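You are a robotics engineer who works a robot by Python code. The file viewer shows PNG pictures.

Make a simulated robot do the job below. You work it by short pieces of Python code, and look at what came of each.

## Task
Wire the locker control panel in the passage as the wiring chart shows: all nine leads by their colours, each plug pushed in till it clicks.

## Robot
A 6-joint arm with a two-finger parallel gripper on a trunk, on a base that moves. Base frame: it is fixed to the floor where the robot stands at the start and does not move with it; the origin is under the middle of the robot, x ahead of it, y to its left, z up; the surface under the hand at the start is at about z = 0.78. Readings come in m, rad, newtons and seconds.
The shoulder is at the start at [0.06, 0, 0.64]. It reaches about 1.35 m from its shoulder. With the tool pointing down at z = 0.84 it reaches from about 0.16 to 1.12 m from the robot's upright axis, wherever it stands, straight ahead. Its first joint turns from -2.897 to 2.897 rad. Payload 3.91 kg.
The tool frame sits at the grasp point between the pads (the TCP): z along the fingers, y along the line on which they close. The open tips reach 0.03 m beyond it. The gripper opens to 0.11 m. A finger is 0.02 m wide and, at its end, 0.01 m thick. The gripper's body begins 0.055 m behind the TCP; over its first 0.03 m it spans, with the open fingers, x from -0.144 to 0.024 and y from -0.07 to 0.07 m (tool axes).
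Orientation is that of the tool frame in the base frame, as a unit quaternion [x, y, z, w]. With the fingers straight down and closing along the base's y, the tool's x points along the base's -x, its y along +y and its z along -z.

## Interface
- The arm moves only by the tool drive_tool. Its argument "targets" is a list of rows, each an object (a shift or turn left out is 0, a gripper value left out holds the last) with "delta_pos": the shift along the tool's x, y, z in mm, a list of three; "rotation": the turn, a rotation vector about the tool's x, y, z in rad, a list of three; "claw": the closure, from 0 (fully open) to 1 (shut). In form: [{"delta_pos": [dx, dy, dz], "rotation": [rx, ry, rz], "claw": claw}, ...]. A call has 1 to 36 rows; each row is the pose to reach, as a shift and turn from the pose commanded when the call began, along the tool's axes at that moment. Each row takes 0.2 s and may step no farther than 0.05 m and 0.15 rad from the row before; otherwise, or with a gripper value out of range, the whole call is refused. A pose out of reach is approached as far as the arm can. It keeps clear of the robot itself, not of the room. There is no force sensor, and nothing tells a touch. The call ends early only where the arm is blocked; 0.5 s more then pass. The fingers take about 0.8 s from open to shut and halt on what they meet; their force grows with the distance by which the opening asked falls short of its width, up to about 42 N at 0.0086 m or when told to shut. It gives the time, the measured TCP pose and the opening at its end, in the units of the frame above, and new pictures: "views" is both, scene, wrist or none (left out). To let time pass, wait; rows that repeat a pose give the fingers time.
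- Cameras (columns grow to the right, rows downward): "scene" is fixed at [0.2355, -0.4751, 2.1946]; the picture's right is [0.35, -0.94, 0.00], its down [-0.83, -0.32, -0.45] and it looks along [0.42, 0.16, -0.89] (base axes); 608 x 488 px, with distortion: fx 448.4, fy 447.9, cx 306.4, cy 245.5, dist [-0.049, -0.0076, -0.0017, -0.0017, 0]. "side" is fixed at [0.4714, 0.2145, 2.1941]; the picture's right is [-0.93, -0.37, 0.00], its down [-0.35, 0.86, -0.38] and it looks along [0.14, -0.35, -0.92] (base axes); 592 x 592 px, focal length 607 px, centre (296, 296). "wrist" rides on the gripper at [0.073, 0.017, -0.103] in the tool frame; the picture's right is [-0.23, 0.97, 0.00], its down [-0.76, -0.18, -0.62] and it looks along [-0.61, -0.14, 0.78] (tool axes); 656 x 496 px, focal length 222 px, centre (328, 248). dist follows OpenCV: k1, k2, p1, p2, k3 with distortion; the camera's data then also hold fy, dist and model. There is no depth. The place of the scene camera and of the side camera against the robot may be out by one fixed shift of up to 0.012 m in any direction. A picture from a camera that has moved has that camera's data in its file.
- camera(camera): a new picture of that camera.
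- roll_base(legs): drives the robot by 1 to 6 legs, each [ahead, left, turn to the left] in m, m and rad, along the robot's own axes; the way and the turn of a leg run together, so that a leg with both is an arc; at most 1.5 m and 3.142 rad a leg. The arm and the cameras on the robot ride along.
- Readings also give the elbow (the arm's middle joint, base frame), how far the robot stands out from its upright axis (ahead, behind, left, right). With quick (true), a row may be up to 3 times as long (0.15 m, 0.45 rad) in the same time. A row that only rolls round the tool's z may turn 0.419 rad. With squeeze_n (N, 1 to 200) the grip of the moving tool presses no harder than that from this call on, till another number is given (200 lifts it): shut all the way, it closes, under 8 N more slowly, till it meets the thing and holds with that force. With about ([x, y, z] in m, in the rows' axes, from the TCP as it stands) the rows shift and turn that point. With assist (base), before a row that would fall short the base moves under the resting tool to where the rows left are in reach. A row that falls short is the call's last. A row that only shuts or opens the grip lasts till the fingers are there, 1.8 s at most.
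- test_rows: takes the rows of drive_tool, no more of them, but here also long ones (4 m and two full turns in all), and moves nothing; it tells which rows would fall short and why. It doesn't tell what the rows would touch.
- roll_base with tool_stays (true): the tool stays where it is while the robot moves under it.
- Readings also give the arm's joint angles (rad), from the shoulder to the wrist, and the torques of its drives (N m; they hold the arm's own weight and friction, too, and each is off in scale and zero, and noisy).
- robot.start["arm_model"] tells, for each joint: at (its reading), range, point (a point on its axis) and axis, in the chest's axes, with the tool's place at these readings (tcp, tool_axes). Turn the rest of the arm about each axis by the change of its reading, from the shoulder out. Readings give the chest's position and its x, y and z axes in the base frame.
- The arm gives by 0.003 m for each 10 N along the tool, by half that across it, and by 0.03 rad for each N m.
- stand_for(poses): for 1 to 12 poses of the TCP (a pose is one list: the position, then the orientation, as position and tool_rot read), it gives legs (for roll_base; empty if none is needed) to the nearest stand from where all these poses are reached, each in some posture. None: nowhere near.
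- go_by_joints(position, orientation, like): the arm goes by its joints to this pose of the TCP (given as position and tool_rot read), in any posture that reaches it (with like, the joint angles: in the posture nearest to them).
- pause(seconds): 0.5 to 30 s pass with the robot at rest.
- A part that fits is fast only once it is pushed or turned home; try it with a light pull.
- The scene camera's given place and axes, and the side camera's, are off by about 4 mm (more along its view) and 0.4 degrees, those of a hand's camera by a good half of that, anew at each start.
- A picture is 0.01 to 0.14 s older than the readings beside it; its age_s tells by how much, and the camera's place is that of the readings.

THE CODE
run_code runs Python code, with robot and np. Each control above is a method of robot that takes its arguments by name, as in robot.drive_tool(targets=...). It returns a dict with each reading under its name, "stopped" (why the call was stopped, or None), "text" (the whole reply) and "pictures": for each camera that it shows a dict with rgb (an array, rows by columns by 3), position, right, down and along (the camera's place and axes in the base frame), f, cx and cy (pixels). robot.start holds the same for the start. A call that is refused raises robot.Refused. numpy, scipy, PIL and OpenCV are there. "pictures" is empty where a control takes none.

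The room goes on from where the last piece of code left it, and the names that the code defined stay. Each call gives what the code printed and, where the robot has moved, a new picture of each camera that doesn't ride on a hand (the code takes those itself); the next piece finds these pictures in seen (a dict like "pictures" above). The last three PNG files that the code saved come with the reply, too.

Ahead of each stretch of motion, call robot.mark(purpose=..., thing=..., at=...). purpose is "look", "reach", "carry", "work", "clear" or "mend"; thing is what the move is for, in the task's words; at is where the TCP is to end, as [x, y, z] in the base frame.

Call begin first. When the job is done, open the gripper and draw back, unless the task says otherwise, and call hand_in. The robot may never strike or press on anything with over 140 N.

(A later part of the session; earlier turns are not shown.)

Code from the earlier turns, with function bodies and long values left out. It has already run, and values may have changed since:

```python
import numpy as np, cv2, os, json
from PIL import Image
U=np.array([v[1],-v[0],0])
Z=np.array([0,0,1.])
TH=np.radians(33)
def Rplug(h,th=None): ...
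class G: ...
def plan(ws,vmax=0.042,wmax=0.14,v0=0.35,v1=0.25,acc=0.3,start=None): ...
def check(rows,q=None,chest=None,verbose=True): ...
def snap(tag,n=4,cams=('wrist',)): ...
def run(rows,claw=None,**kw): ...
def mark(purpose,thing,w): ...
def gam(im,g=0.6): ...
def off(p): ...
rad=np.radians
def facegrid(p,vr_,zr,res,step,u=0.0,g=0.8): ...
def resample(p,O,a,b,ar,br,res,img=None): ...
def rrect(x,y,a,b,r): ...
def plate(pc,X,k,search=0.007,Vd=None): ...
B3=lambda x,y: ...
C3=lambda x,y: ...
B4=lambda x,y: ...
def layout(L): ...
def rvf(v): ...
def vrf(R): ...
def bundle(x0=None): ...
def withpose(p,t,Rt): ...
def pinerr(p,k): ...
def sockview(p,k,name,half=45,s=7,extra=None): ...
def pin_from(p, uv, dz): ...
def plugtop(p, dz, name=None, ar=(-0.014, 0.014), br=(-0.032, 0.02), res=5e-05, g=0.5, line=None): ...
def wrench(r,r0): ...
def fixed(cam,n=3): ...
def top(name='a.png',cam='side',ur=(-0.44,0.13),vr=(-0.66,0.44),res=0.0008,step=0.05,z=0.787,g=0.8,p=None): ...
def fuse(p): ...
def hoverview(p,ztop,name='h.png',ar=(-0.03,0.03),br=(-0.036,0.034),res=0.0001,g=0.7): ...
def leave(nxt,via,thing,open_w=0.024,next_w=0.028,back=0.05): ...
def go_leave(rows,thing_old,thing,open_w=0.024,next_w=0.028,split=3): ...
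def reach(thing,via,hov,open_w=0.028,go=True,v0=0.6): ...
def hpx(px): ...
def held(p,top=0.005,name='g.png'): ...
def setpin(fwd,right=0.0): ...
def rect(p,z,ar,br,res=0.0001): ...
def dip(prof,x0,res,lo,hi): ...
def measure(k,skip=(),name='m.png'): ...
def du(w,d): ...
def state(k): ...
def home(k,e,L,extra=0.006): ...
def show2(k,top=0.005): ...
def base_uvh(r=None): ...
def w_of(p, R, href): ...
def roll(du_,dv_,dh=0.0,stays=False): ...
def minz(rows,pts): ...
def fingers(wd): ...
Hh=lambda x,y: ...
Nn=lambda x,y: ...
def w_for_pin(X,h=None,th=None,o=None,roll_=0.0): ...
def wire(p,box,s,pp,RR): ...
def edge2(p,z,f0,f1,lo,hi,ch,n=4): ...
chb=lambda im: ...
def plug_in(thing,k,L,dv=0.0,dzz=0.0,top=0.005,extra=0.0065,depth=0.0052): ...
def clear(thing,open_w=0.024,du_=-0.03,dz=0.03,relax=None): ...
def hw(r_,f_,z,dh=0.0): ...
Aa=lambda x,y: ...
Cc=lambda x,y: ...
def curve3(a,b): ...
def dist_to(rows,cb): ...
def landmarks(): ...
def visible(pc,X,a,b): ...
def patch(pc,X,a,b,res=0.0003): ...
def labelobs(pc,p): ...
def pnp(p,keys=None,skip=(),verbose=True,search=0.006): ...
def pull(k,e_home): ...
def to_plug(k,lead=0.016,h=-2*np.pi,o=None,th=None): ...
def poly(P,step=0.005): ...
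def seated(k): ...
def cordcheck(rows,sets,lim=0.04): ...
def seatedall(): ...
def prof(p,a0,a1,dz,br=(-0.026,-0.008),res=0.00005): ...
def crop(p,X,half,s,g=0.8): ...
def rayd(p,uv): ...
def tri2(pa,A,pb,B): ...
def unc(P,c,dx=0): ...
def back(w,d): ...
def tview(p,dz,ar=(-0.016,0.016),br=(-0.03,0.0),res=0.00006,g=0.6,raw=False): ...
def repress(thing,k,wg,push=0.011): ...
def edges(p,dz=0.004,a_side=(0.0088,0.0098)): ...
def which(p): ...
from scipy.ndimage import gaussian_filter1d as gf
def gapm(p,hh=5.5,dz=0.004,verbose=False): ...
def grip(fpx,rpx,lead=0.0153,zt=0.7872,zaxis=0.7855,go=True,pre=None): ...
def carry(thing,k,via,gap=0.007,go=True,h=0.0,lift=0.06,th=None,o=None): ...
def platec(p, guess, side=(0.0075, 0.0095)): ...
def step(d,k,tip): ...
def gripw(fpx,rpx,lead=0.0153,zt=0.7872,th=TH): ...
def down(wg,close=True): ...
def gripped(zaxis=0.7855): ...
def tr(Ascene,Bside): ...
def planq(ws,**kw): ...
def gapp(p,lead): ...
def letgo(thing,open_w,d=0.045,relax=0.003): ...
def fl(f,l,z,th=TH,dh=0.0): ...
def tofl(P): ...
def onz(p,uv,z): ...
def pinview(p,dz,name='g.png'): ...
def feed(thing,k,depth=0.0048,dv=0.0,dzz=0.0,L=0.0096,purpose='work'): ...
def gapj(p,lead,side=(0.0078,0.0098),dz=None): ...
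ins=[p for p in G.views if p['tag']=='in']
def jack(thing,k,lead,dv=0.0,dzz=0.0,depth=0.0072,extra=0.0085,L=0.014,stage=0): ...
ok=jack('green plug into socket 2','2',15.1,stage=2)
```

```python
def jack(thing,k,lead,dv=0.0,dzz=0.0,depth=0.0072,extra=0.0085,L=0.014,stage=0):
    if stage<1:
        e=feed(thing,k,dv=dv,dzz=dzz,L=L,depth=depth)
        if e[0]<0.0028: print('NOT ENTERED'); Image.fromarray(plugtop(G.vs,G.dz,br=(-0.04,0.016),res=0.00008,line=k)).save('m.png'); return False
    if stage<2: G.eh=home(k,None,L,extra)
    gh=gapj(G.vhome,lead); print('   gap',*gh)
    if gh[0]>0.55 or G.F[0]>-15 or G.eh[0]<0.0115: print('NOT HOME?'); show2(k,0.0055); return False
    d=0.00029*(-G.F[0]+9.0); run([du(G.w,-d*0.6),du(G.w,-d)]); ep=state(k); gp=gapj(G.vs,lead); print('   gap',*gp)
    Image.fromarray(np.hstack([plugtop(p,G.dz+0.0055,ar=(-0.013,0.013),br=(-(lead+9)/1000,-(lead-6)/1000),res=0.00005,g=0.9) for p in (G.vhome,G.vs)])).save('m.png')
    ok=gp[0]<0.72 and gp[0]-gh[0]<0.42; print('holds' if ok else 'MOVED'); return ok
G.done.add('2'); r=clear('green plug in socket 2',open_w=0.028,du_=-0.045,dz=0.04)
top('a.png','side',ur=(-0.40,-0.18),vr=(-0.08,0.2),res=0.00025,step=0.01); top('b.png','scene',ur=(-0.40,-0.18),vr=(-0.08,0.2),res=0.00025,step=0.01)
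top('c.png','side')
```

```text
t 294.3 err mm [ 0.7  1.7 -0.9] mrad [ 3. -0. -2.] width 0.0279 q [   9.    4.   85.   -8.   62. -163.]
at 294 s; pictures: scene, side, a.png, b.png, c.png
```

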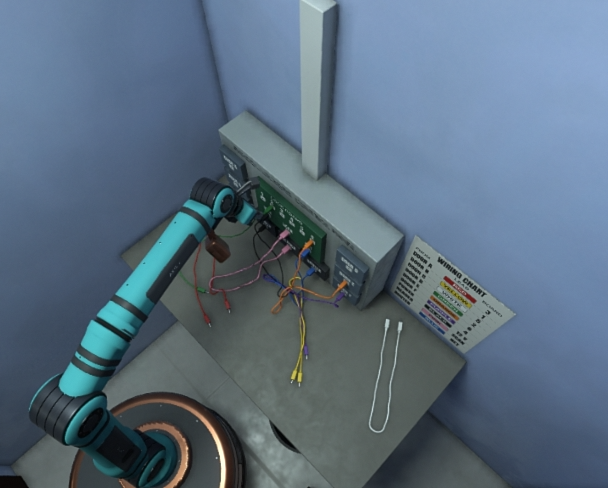

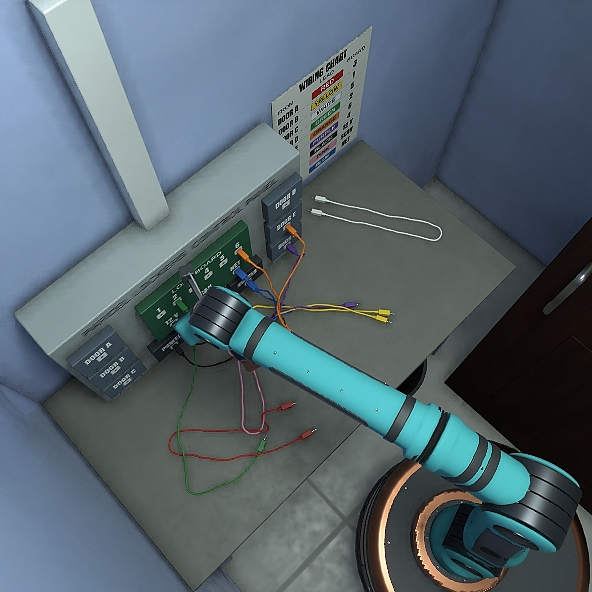

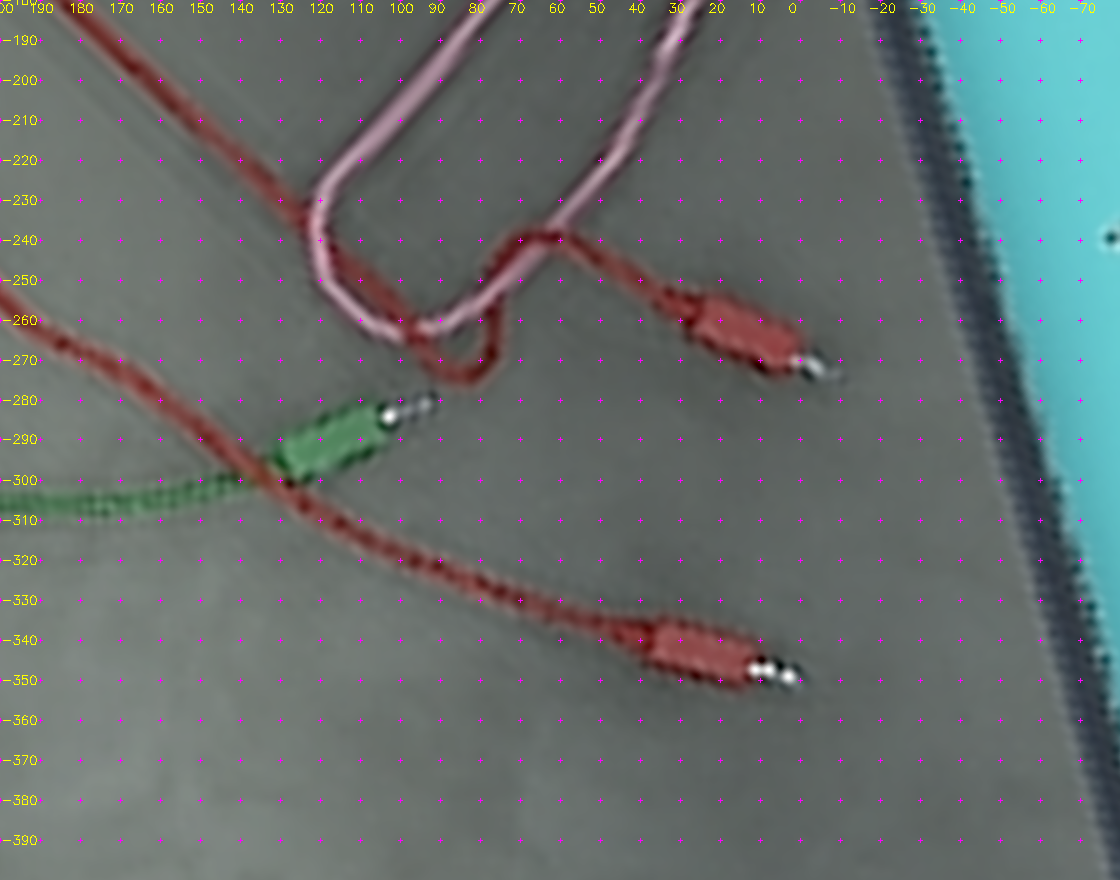

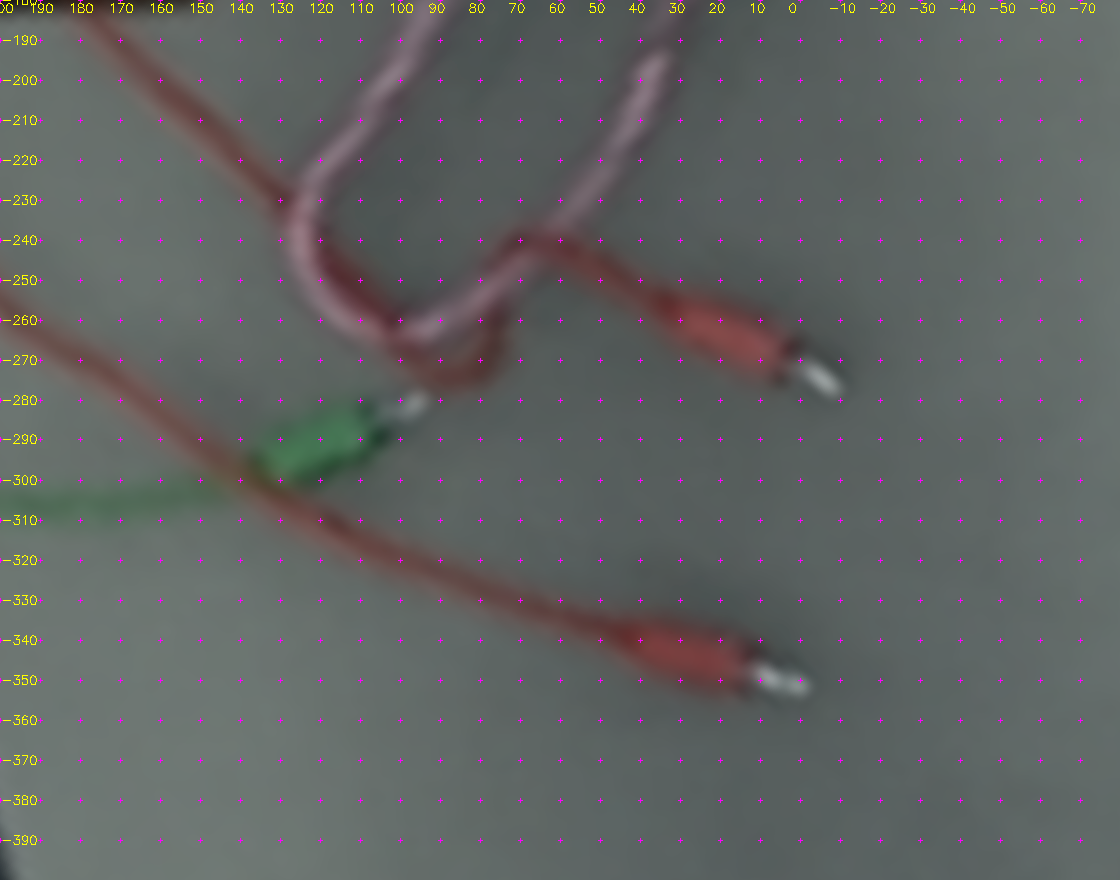

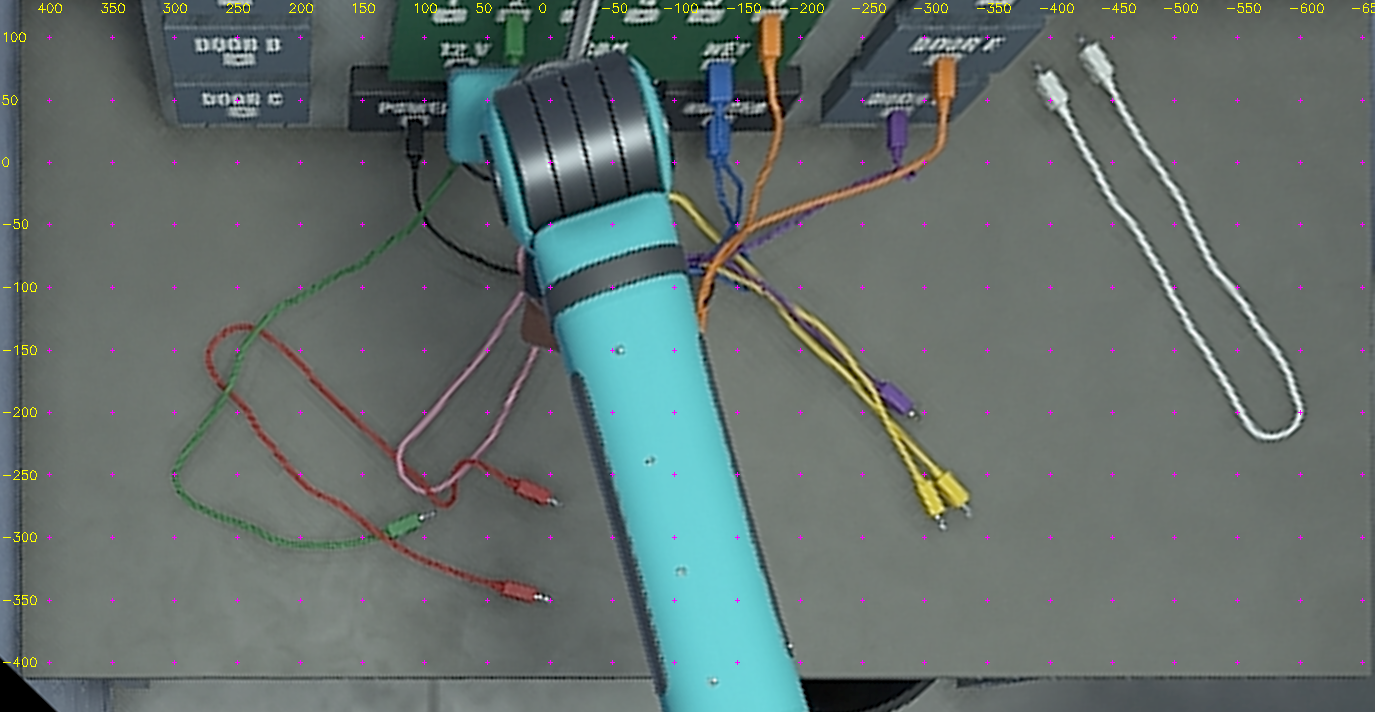

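```python
G.oc=np.array([0.0015,0.003,0.0005])
hov=np.r_[np.array([-0.3425,0.0255,0.812])-G.oc,rad(-104),TH,0]
via=[[-0.17,0.05,1.06,rad(-20),rad(30),0],[-0.31,0.03,0.93,rad(-88),rad(29),0],hov+[0,0,0.04,0,0,0]]
vh=reach('red plug',via,hov); im=hoverview(vh,0.791,name='h.png')
```

```text
16 rows; q end [ -4.  -0. 119. -24.  85. -40.] margin [156.  79.  28. 134.  26.  16.] min|q6| 62.0 {}
t 298.6 err mm [1.4 5.8 1.8] mrad [ 0.  5. -2.] width 0.0279 q [ -4.  -0. 119. -23.  86. -40.]
at 299 s; pictures: scene, side, h.png
```

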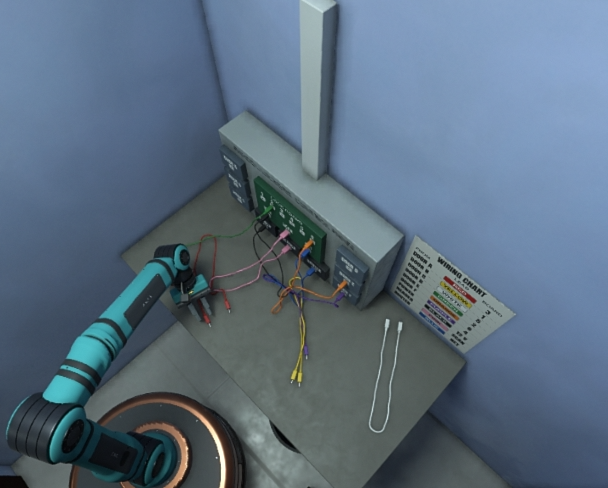

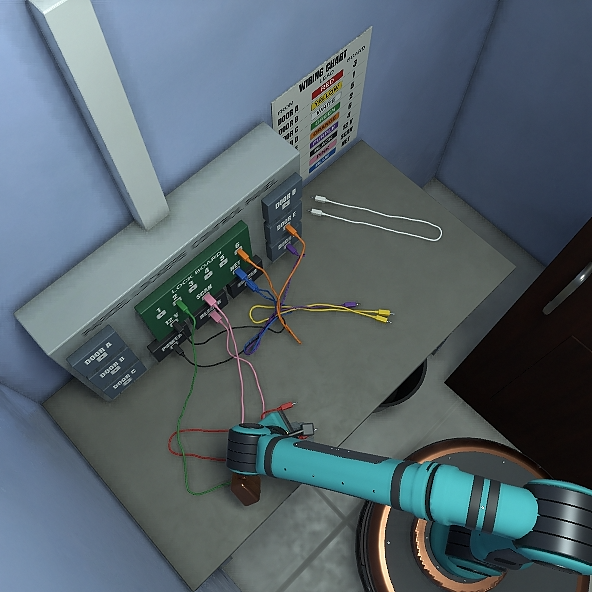

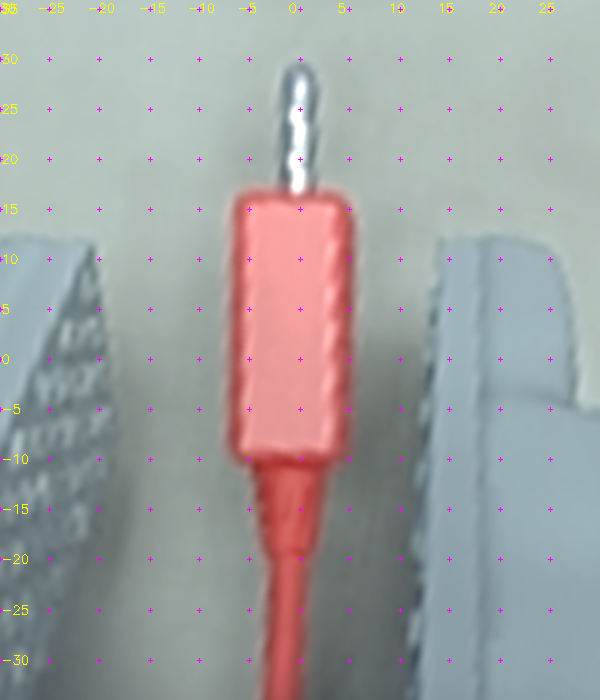

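```python
wg=gripw((290,191),(285,464),zt=0.7870); r=down(wg)
def gripped(zaxis=0.7855):
    G.vg=p=snap('grip',10); t,Rt=fuse(p); zc=off(p)[2]; zr=p['r']['position'][2]-G.p[2]
    G.dz=zaxis-(G.w[2]+0.5*(zc-0.0008+zr+0.0004)+0.0003); print('dz',round(G.dz*1000,2),'cam/read z',round(zc*1000,1),round(zr*1000,1)); pinview(p,G.dz); return p
p=gripped()
```

```text
plug [-0.3458  0.0107  0.791 ] heading -105.0 len 27.3
4 rows; q end [ -4.   1. 121. -23.  83. -38.] margin [160.  84.  26. 141.  30. 132.] min|q6| 83.0 {('copper', 'table'): 19}
t 300.3 err mm [ 0.2  2.5 -0.2] mrad [-1.  8. -9.] width 0.0106 q [ -4.   1. 121. -23.  84. -38.]
dz -1.82 cam/read z 1.6 -0.2
at 300 s; pictures: scene, side, g.png
```

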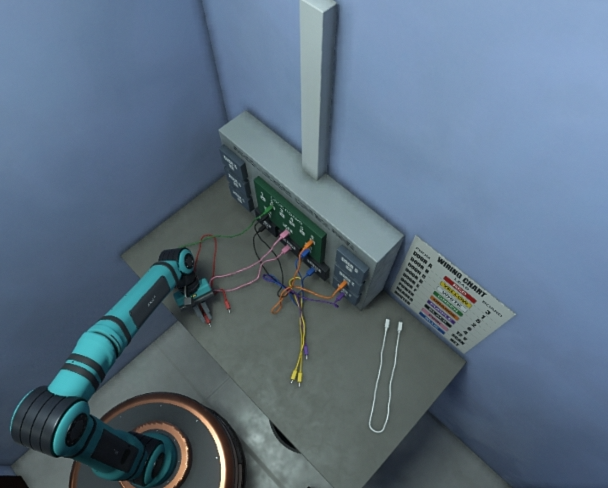

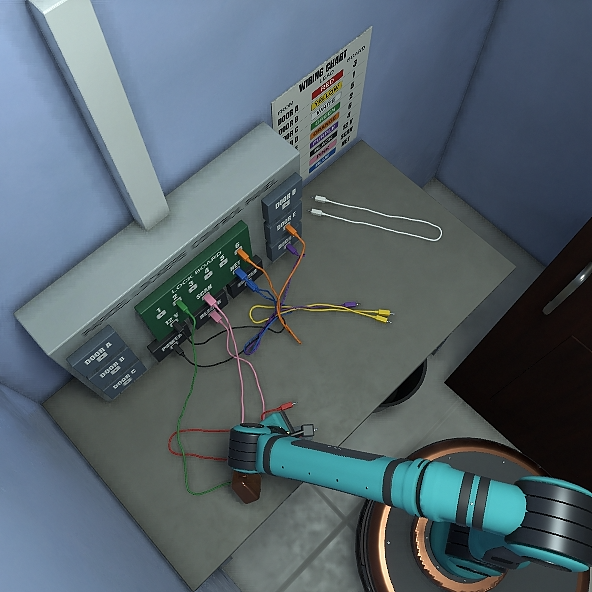

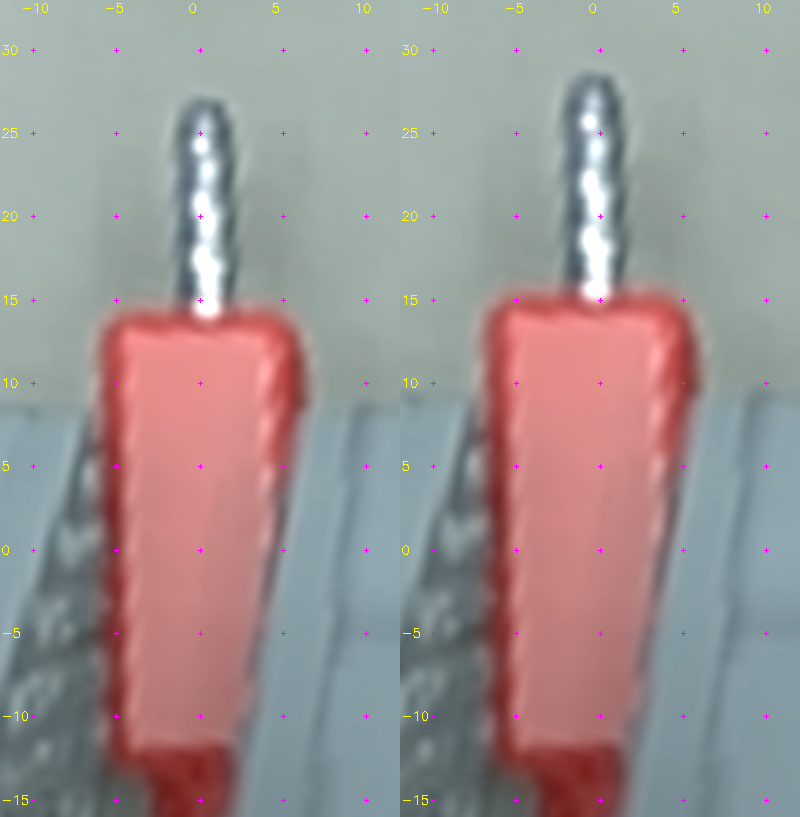

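```python
setpin(28.5,-0.4)
via=[[-0.325,0.06,0.93,rad(-72),rad(30),0],[-0.21,0.05,1.04,rad(-18),rad(33),0]]
p=carry('red plug','3',via,h=0.006,th=TH+0.018,o=np.array([0.002,0.0022,0.0]),lift=0.06)
top('a.png','side')
```

```text
19 rows; q end [  13.    4.   90.   -8.   52. -166.] margin [151.  75.  27. 132.  27.   6.] min|q6| 52.0 {('copper', 'table'): 33}
{}
t 305.0 err mm [3.1 3.  0.3] mrad [ 0.  4. -9.] width 0.0106 q [  13.    4.   89.   -8.   53. -165.]
pnp ['1', '3', '4', '5'] ['NETt', '1t', '3t', '5t', '6t'] max res 1.4 sd [0.05 0.05 0.07] true-cmd [3.6 2.8 0.7] [ 0.2  5.3 -8.1]
pin - socket (u,v,z) mm [-5.54  0.4   0.51] tool turn mrad [  0.2 -12.7  -2.1]
face at 34.05
at 305 s; pictures: scene, side, m.png, a.png
```

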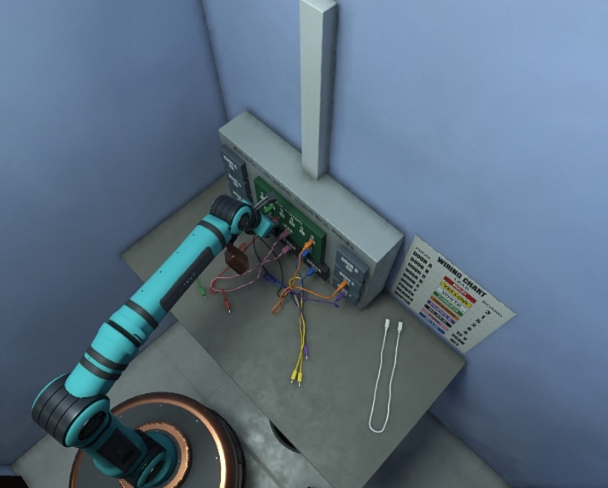

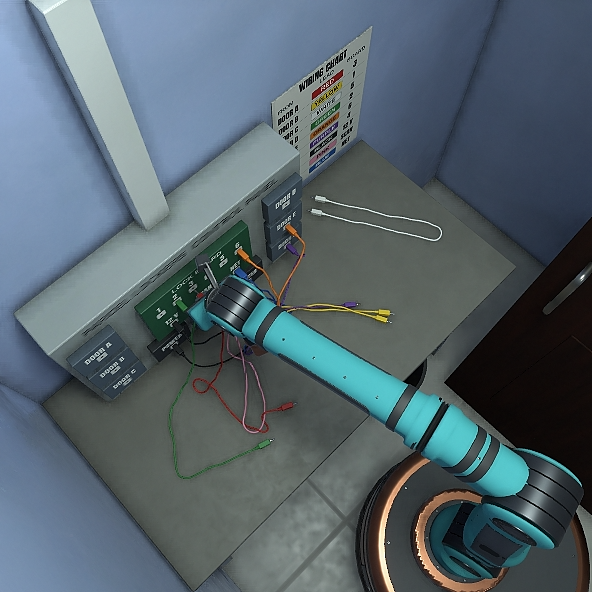

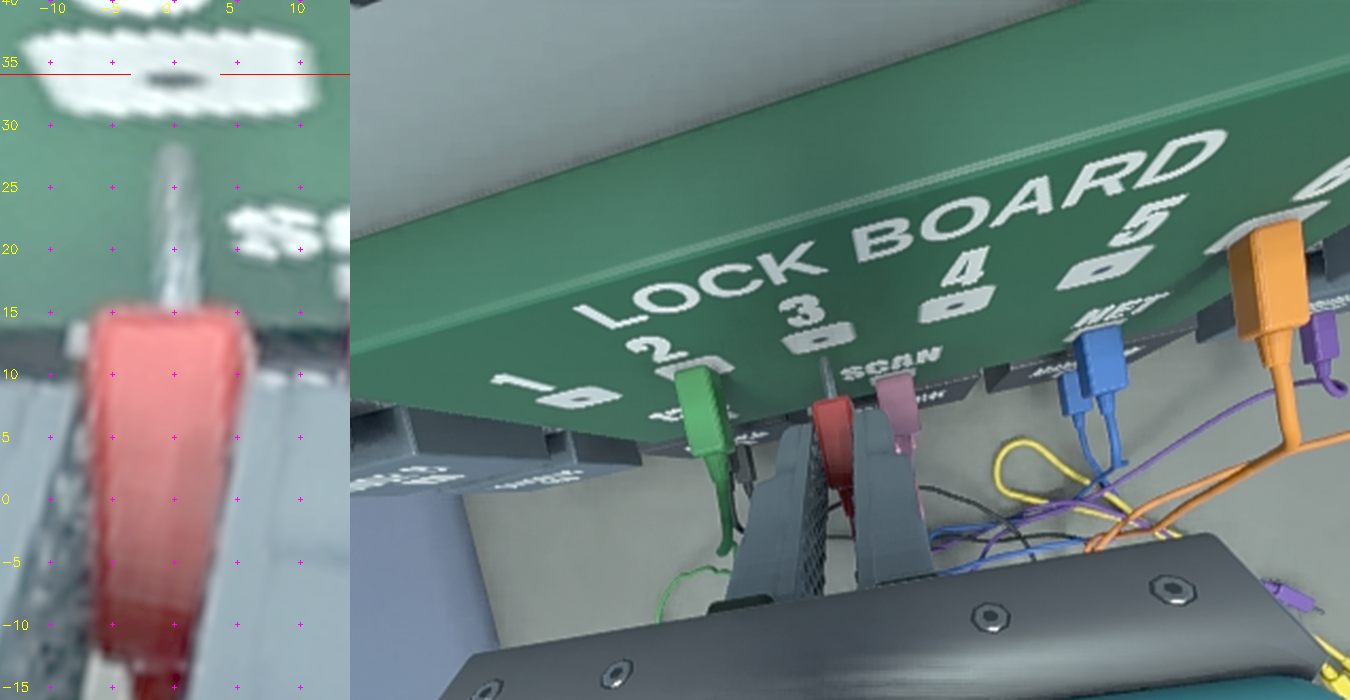

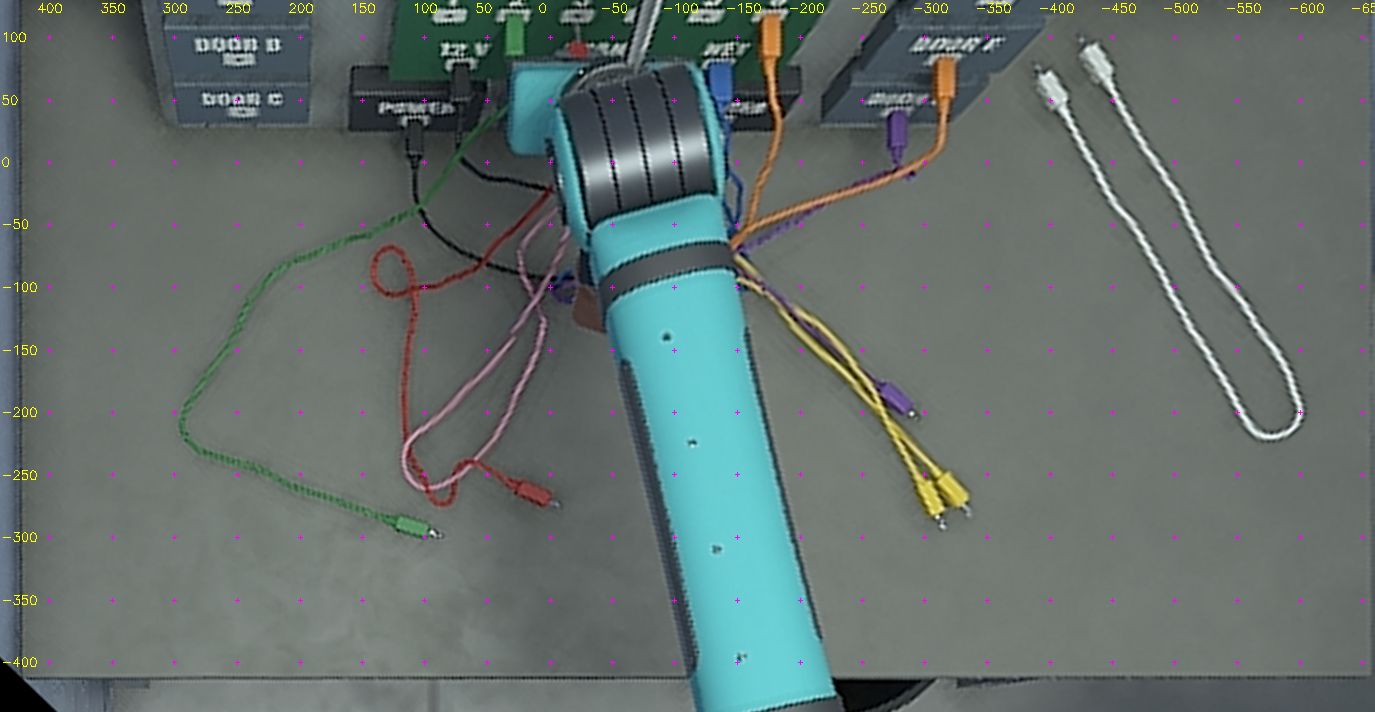

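```python
ok=jack('red plug into socket 3','3',14.2,dv=0.0005,dzz=0.0003)
if ok:
    G.done.add('3'); r=clear('red plug in socket 3',open_w=0.024,du_=-0.045,dz=0.04)
    top('a.png','side',ur=(-0.32,-0.04),vr=(-0.37,-0.07),res=0.00028,step=0.01); top('b.png','scene',ur=(-0.32,-0.04),vr=(-0.37,-0.07),res=0.00028,step=0.01)
```

```text
t 306.6 err mm [ 0.7  3.4 -0. ] mrad [ 1.  9. -8.] width 0.0106 q [  13.    6.   88.   -8.   53. -165.]
pin - socket (u,v,z) mm [5.79 0.37 0.5 ] tool turn mrad [ 1.1 -9.1 -0.4]
   force [-3.   1.4 -1.1] ['1', '4', '5']
t 308.1 err mm [-5.6  3.2  1.1] mrad [ -3.  23. -10.] width 0.0106 q [  13.    7.   86.   -8.   55. -166.]
pin - socket (u,v,z) mm [13.93  0.42  0.37] tool turn mrad [-2.3  6.9 -3.5]
   force [-24.5  -0.6  -4.8] ['4', '5']
   gap 0.31 14.08 11.95 15.04 3.18
t 308.7 err mm [ 4.5  3.3 -0.3] mrad [-0.  2. -7.] width 0.0106 q [  13.    6.   87.   -8.   53. -165.]
pin - socket (u,v,z) mm [13.92  0.43  0.51] tool turn mrad [ -0.2 -14.   -2.2]
   force [2.9 0.7 2.9] ['4', '5']
   gap 0.54 14.12 11.79 15.51 3.59
holds
t 310.4 err mm [ 1.2  0.8 -1.3] mrad [ 0.  0. -6.] width 0.0238 q [  13.    2.   89.   -8.   56. -165.]
at 310 s; pictures: scene, side, m.png, a.png, b.png
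```

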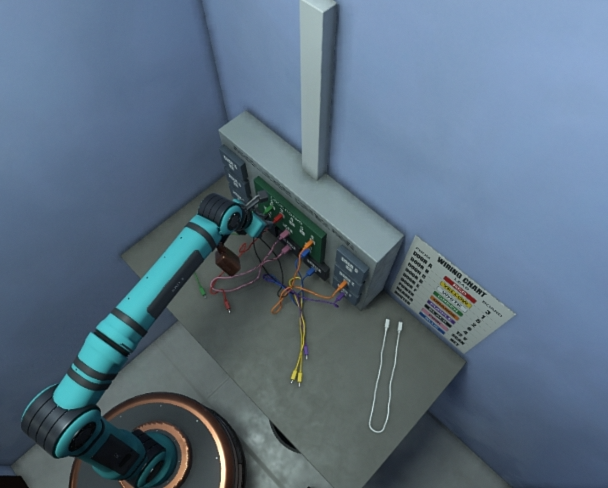

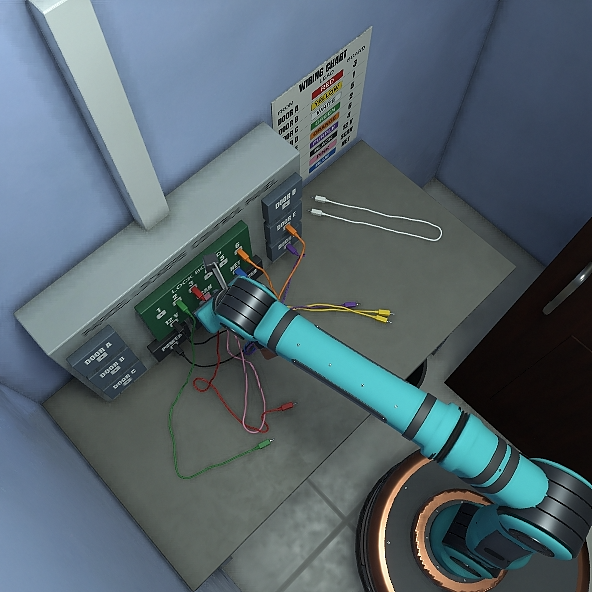

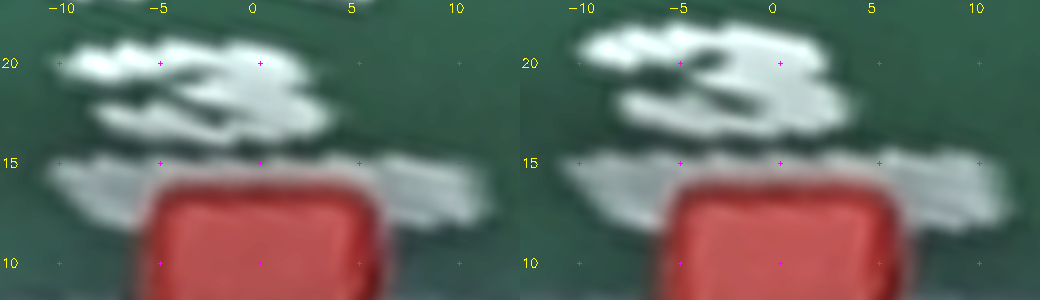

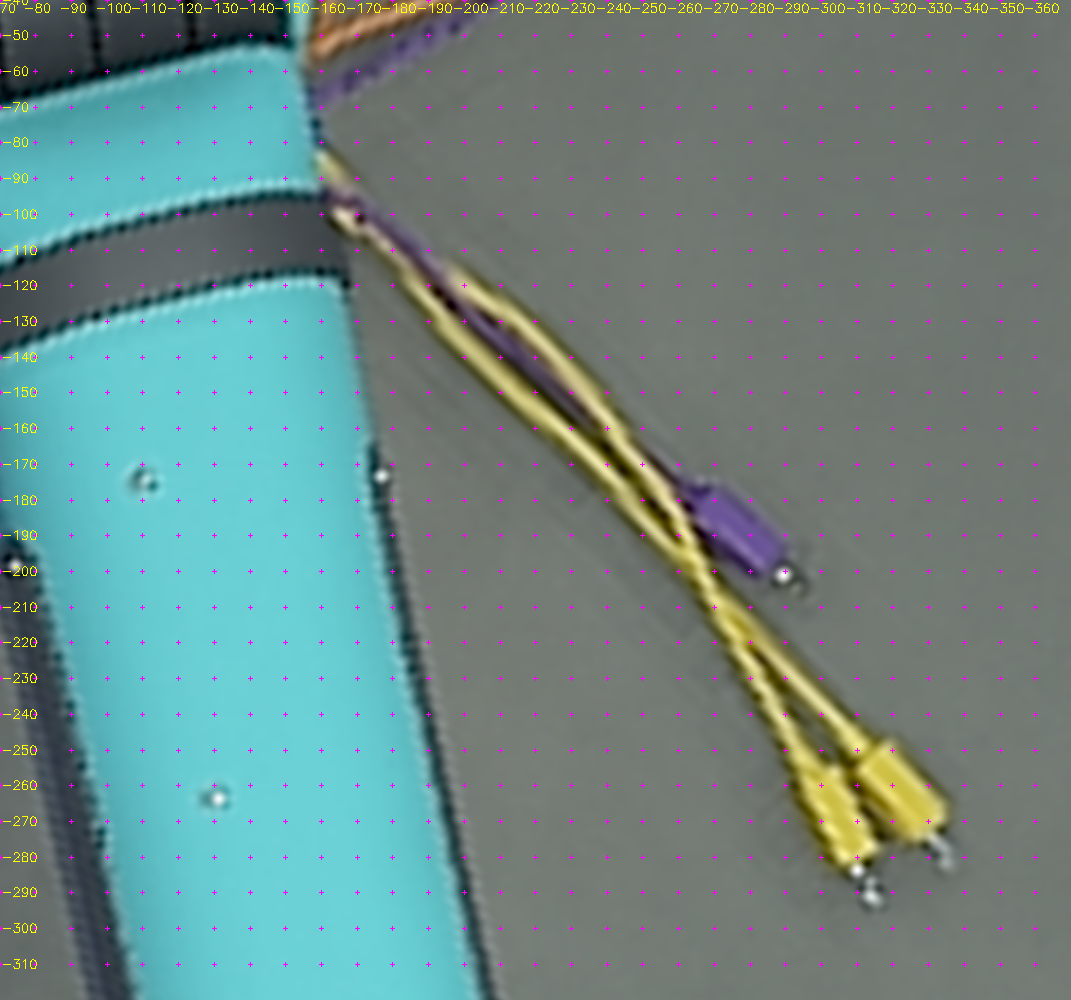

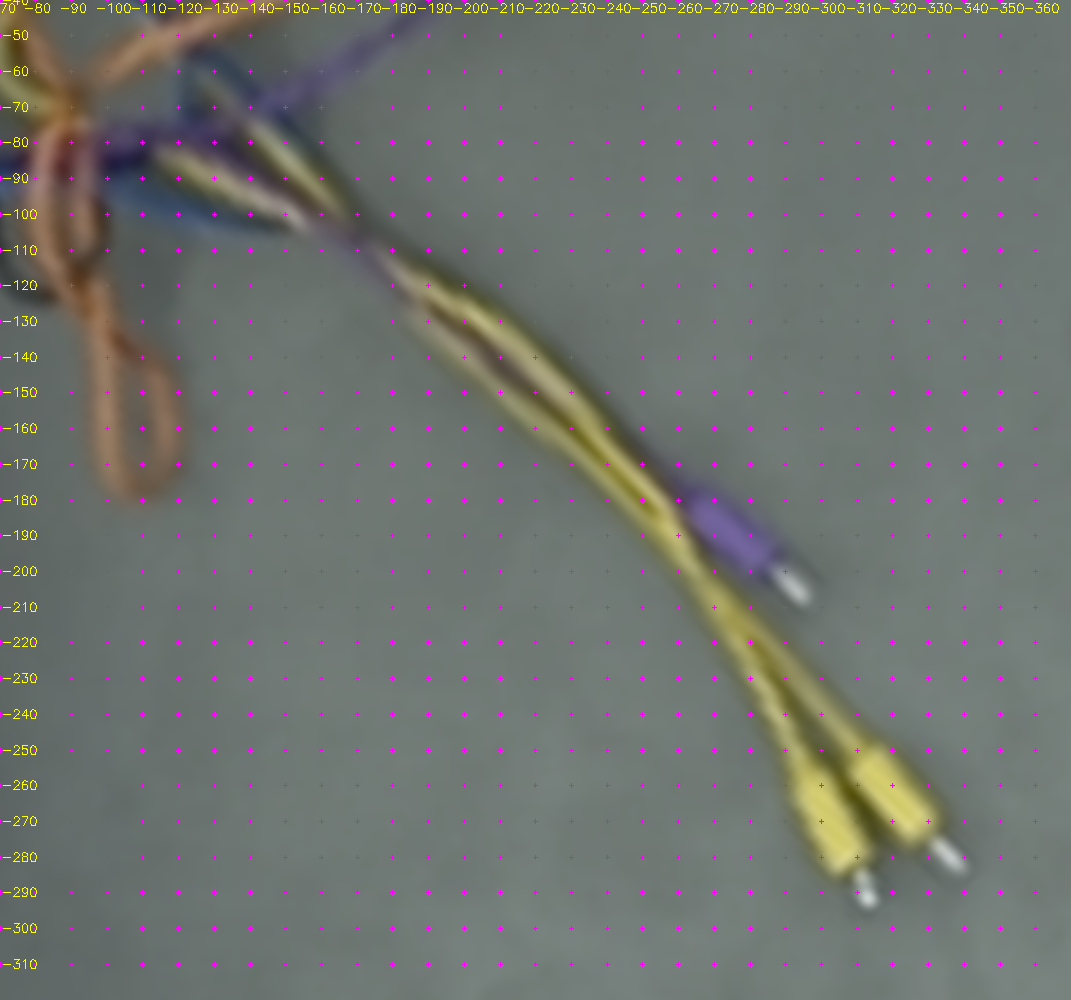

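```python
w1=np.array([-0.175,-0.195,0.915,rad(-62),rad(14),0])
rows=plan([[-0.16,-0.03,1.07,rad(-15),rad(27),0],[-0.20,-0.15,1.0,rad(-45),rad(18),0],w1],v0=0.6,v1=0.4); check(rows); cordcheck(rows,seatedall(),0.05)
mark('reach','yellow plug',[-0.269,-0.303,0.787,rad(-150),TH,0]); r=run(rows)
p=G.vy=snap('look',8); t,Rt=fuse(p); pw=withpose(p,t,Rt)
Image.fromarray(gam(p['rgb'][:330],0.7)).resize((1968,990),Image.LANCZOS).save('c.png')
```

```text
10 rows; q end [  28.   -0.  104.  -13.   69. -117.] margin [136.  78.  43. 150.  44.  10.] min|q6| 58.0 {}
{}
t 312.8 err mm [0.7 2.8 0.3] mrad [-1.  8. -4.] width 0.0238 q [  28.   -0.  104.  -13.   70. -117.]
at 313 s; pictures: scene, side, c.png
```

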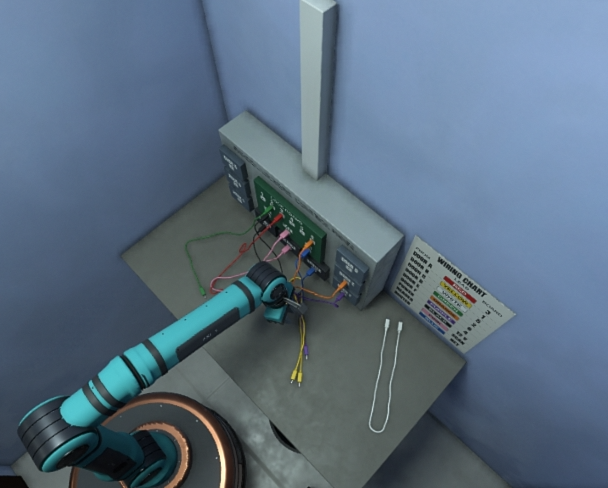

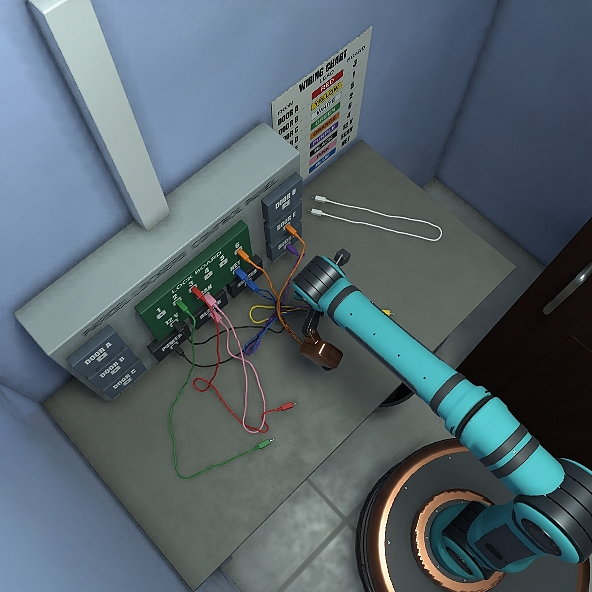

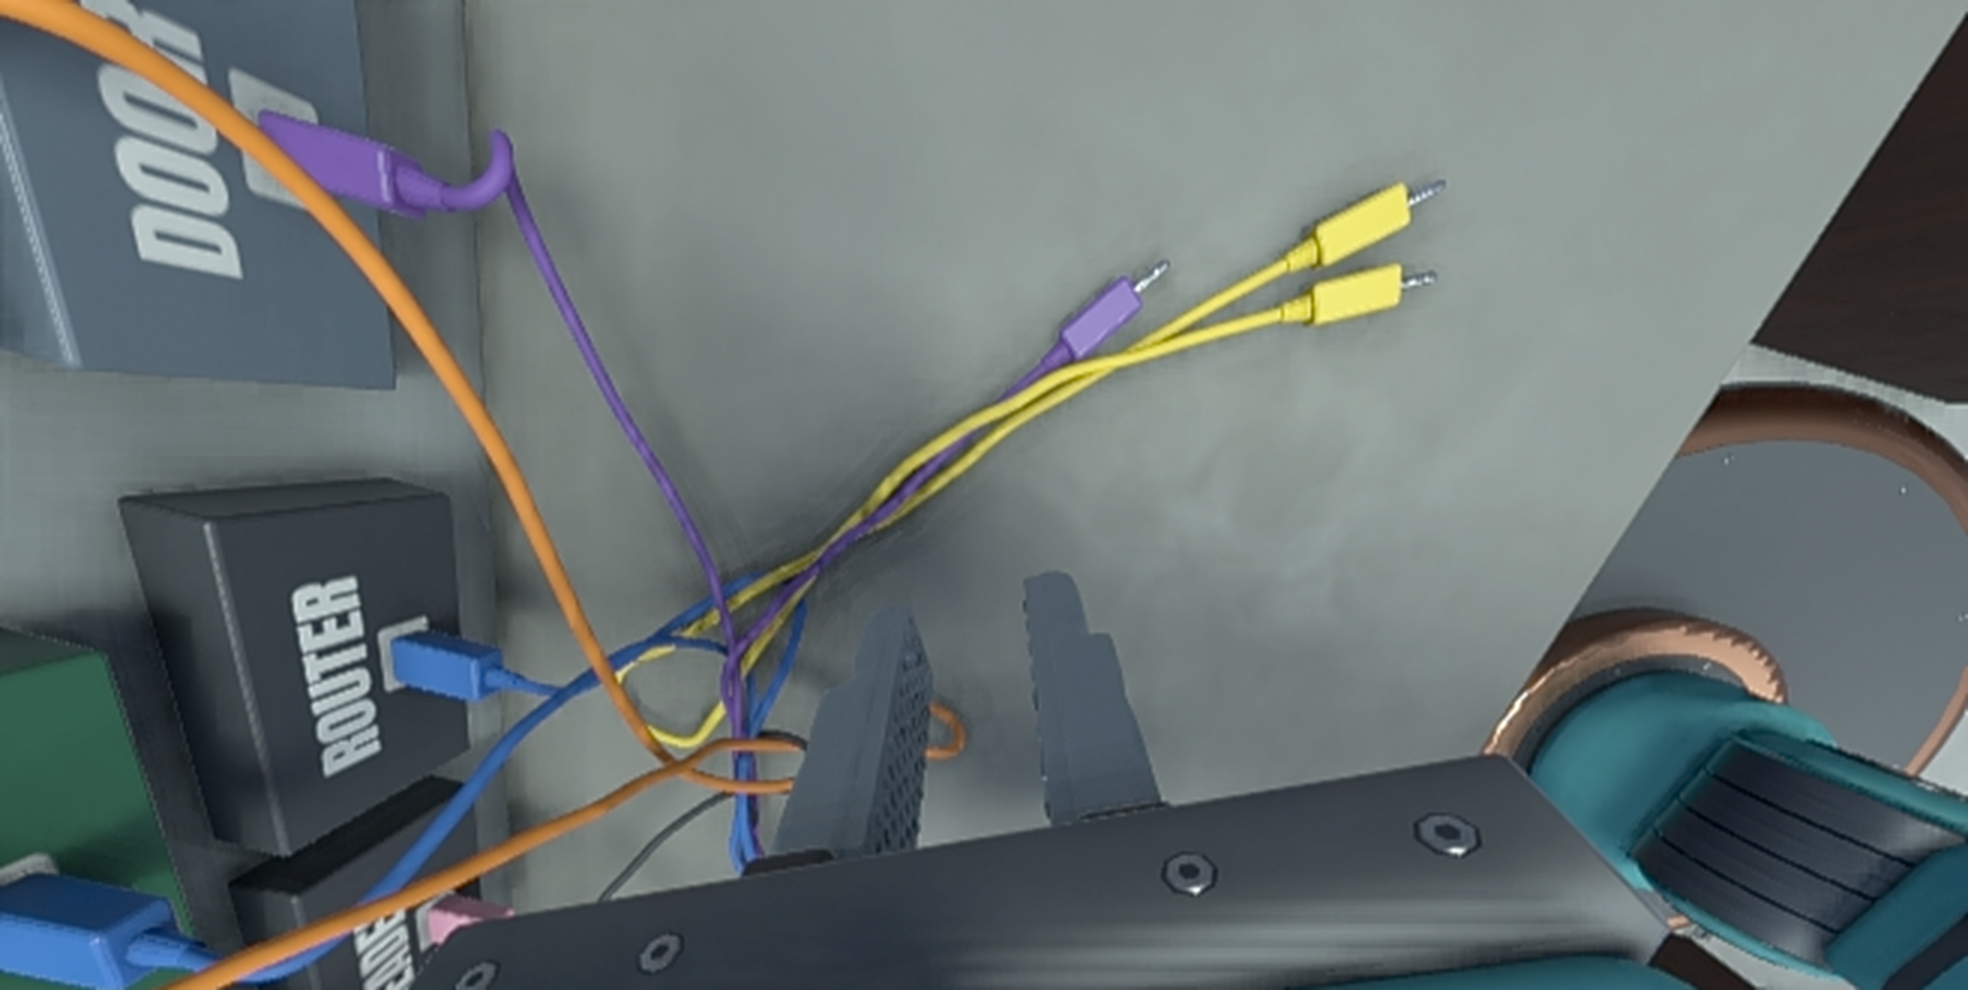

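```python
p=snap('look',16); G.views.pop()
Image.fromarray(cv2.resize(gam(p['rgb'],0.6)[110:260,195:385],None,fx=8,fy=8,interpolation=cv2.INTER_LANCZOS4)).save('c.png')
im=top(None,p=pw,ur=(-0.31,-0.15),vr=(-0.36,-0.23),res=0.00015,step=0.01,z=0.791); Image.fromarray(im).save('b.png')
```

```text
at 313 s; pictures: c.png, b.png
```

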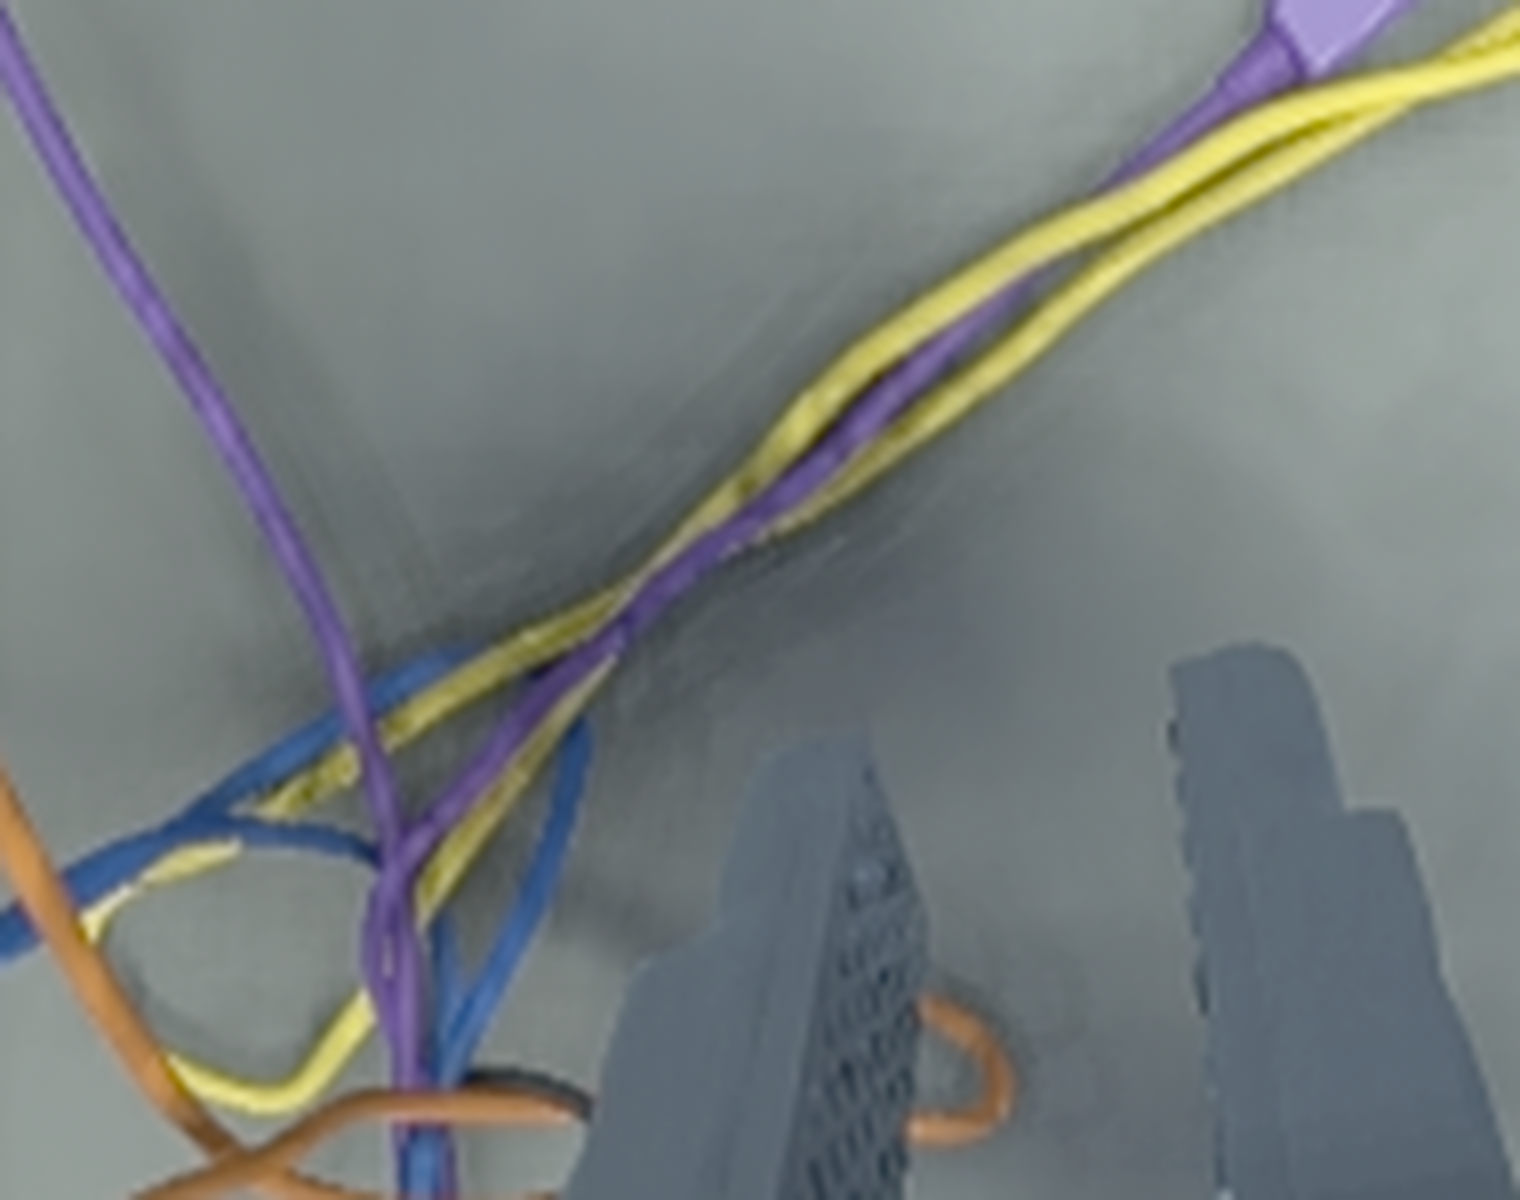

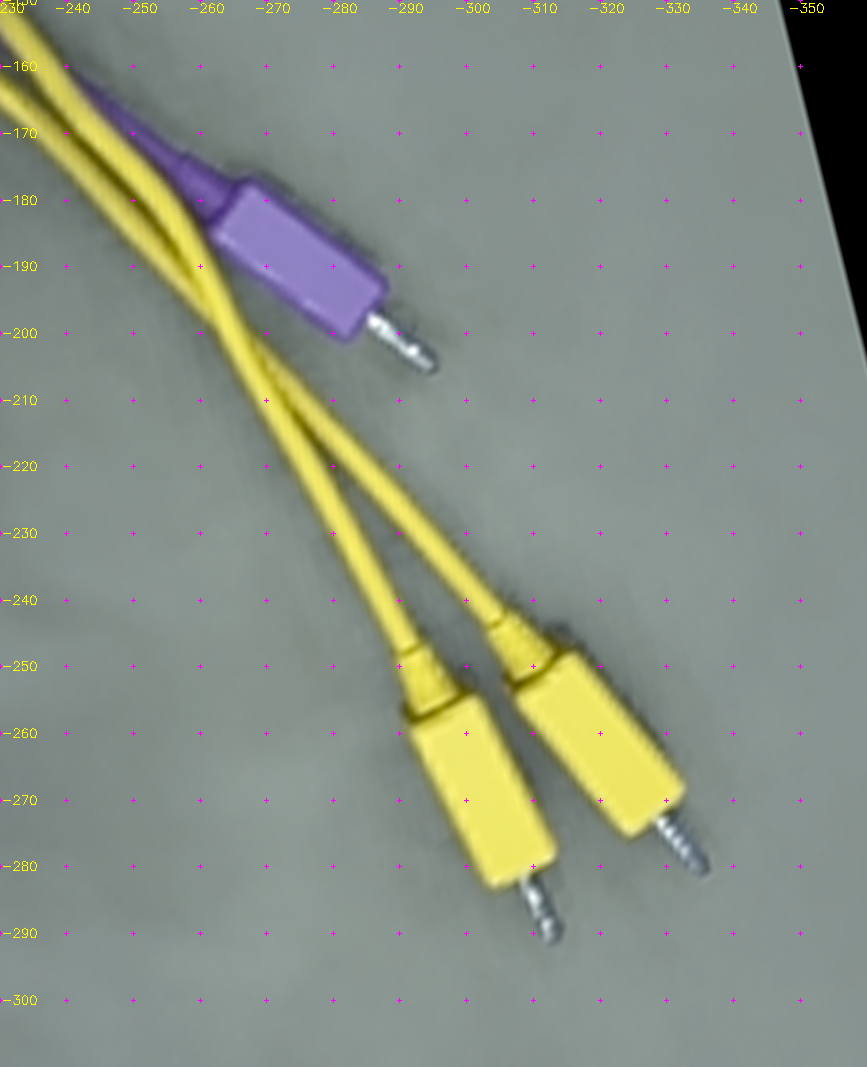

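```python
G.oc=np.array([0.001,0.0028,0.0005])
hov=np.r_[np.array([-0.2905,-0.3137,0.808])-G.oc,rad(-152),rad(8),0]
OE=poly([[-0.035,-0.2485,0.967],[-0.055,-0.24,0.955],[-0.08,-0.16,0.91],[-0.095,-0.115,0.88],[-0.13,-0.11,0.84]]); O6=poly([[-0.035,-0.108,1.037],[-0.055,-0.11,1.02],[-0.08,-0.115,0.93],[-0.095,-0.115,0.88]])
via=[[-0.27,-0.28,0.89,rad(-105),rad(10),0],hov+[0,0,0.035,0,0,0]]
rows=reach('yellow plug',via,hov,go=False); o=cordcheck(rows,dict(OE=OE,O6=O6),0.06)
vh=reach('yellow plug',via,hov,open_w=0.0155); im=hoverview(vh,0.791,name='h.png')
```

```text
14 rows; q end [ 44.  -0. 116.  -6.  70. -45.] margin [120.  81.  31. 151.  41.  59.] min|q6| 70.0 {}
{}
14 rows; q end [ 44.  -0. 116.  -6.  70. -45.] margin [120.  81.  31. 151.  41.  59.] min|q6| 70.0 {}
t 316.0 err mm [-1.2  1.7  0.9] mrad [ 1.  8. -1.] width 0.0159 q [ 44.  -1. 116.  -6.  71. -45.]
at 316 s; pictures: scene, side, h.png
```

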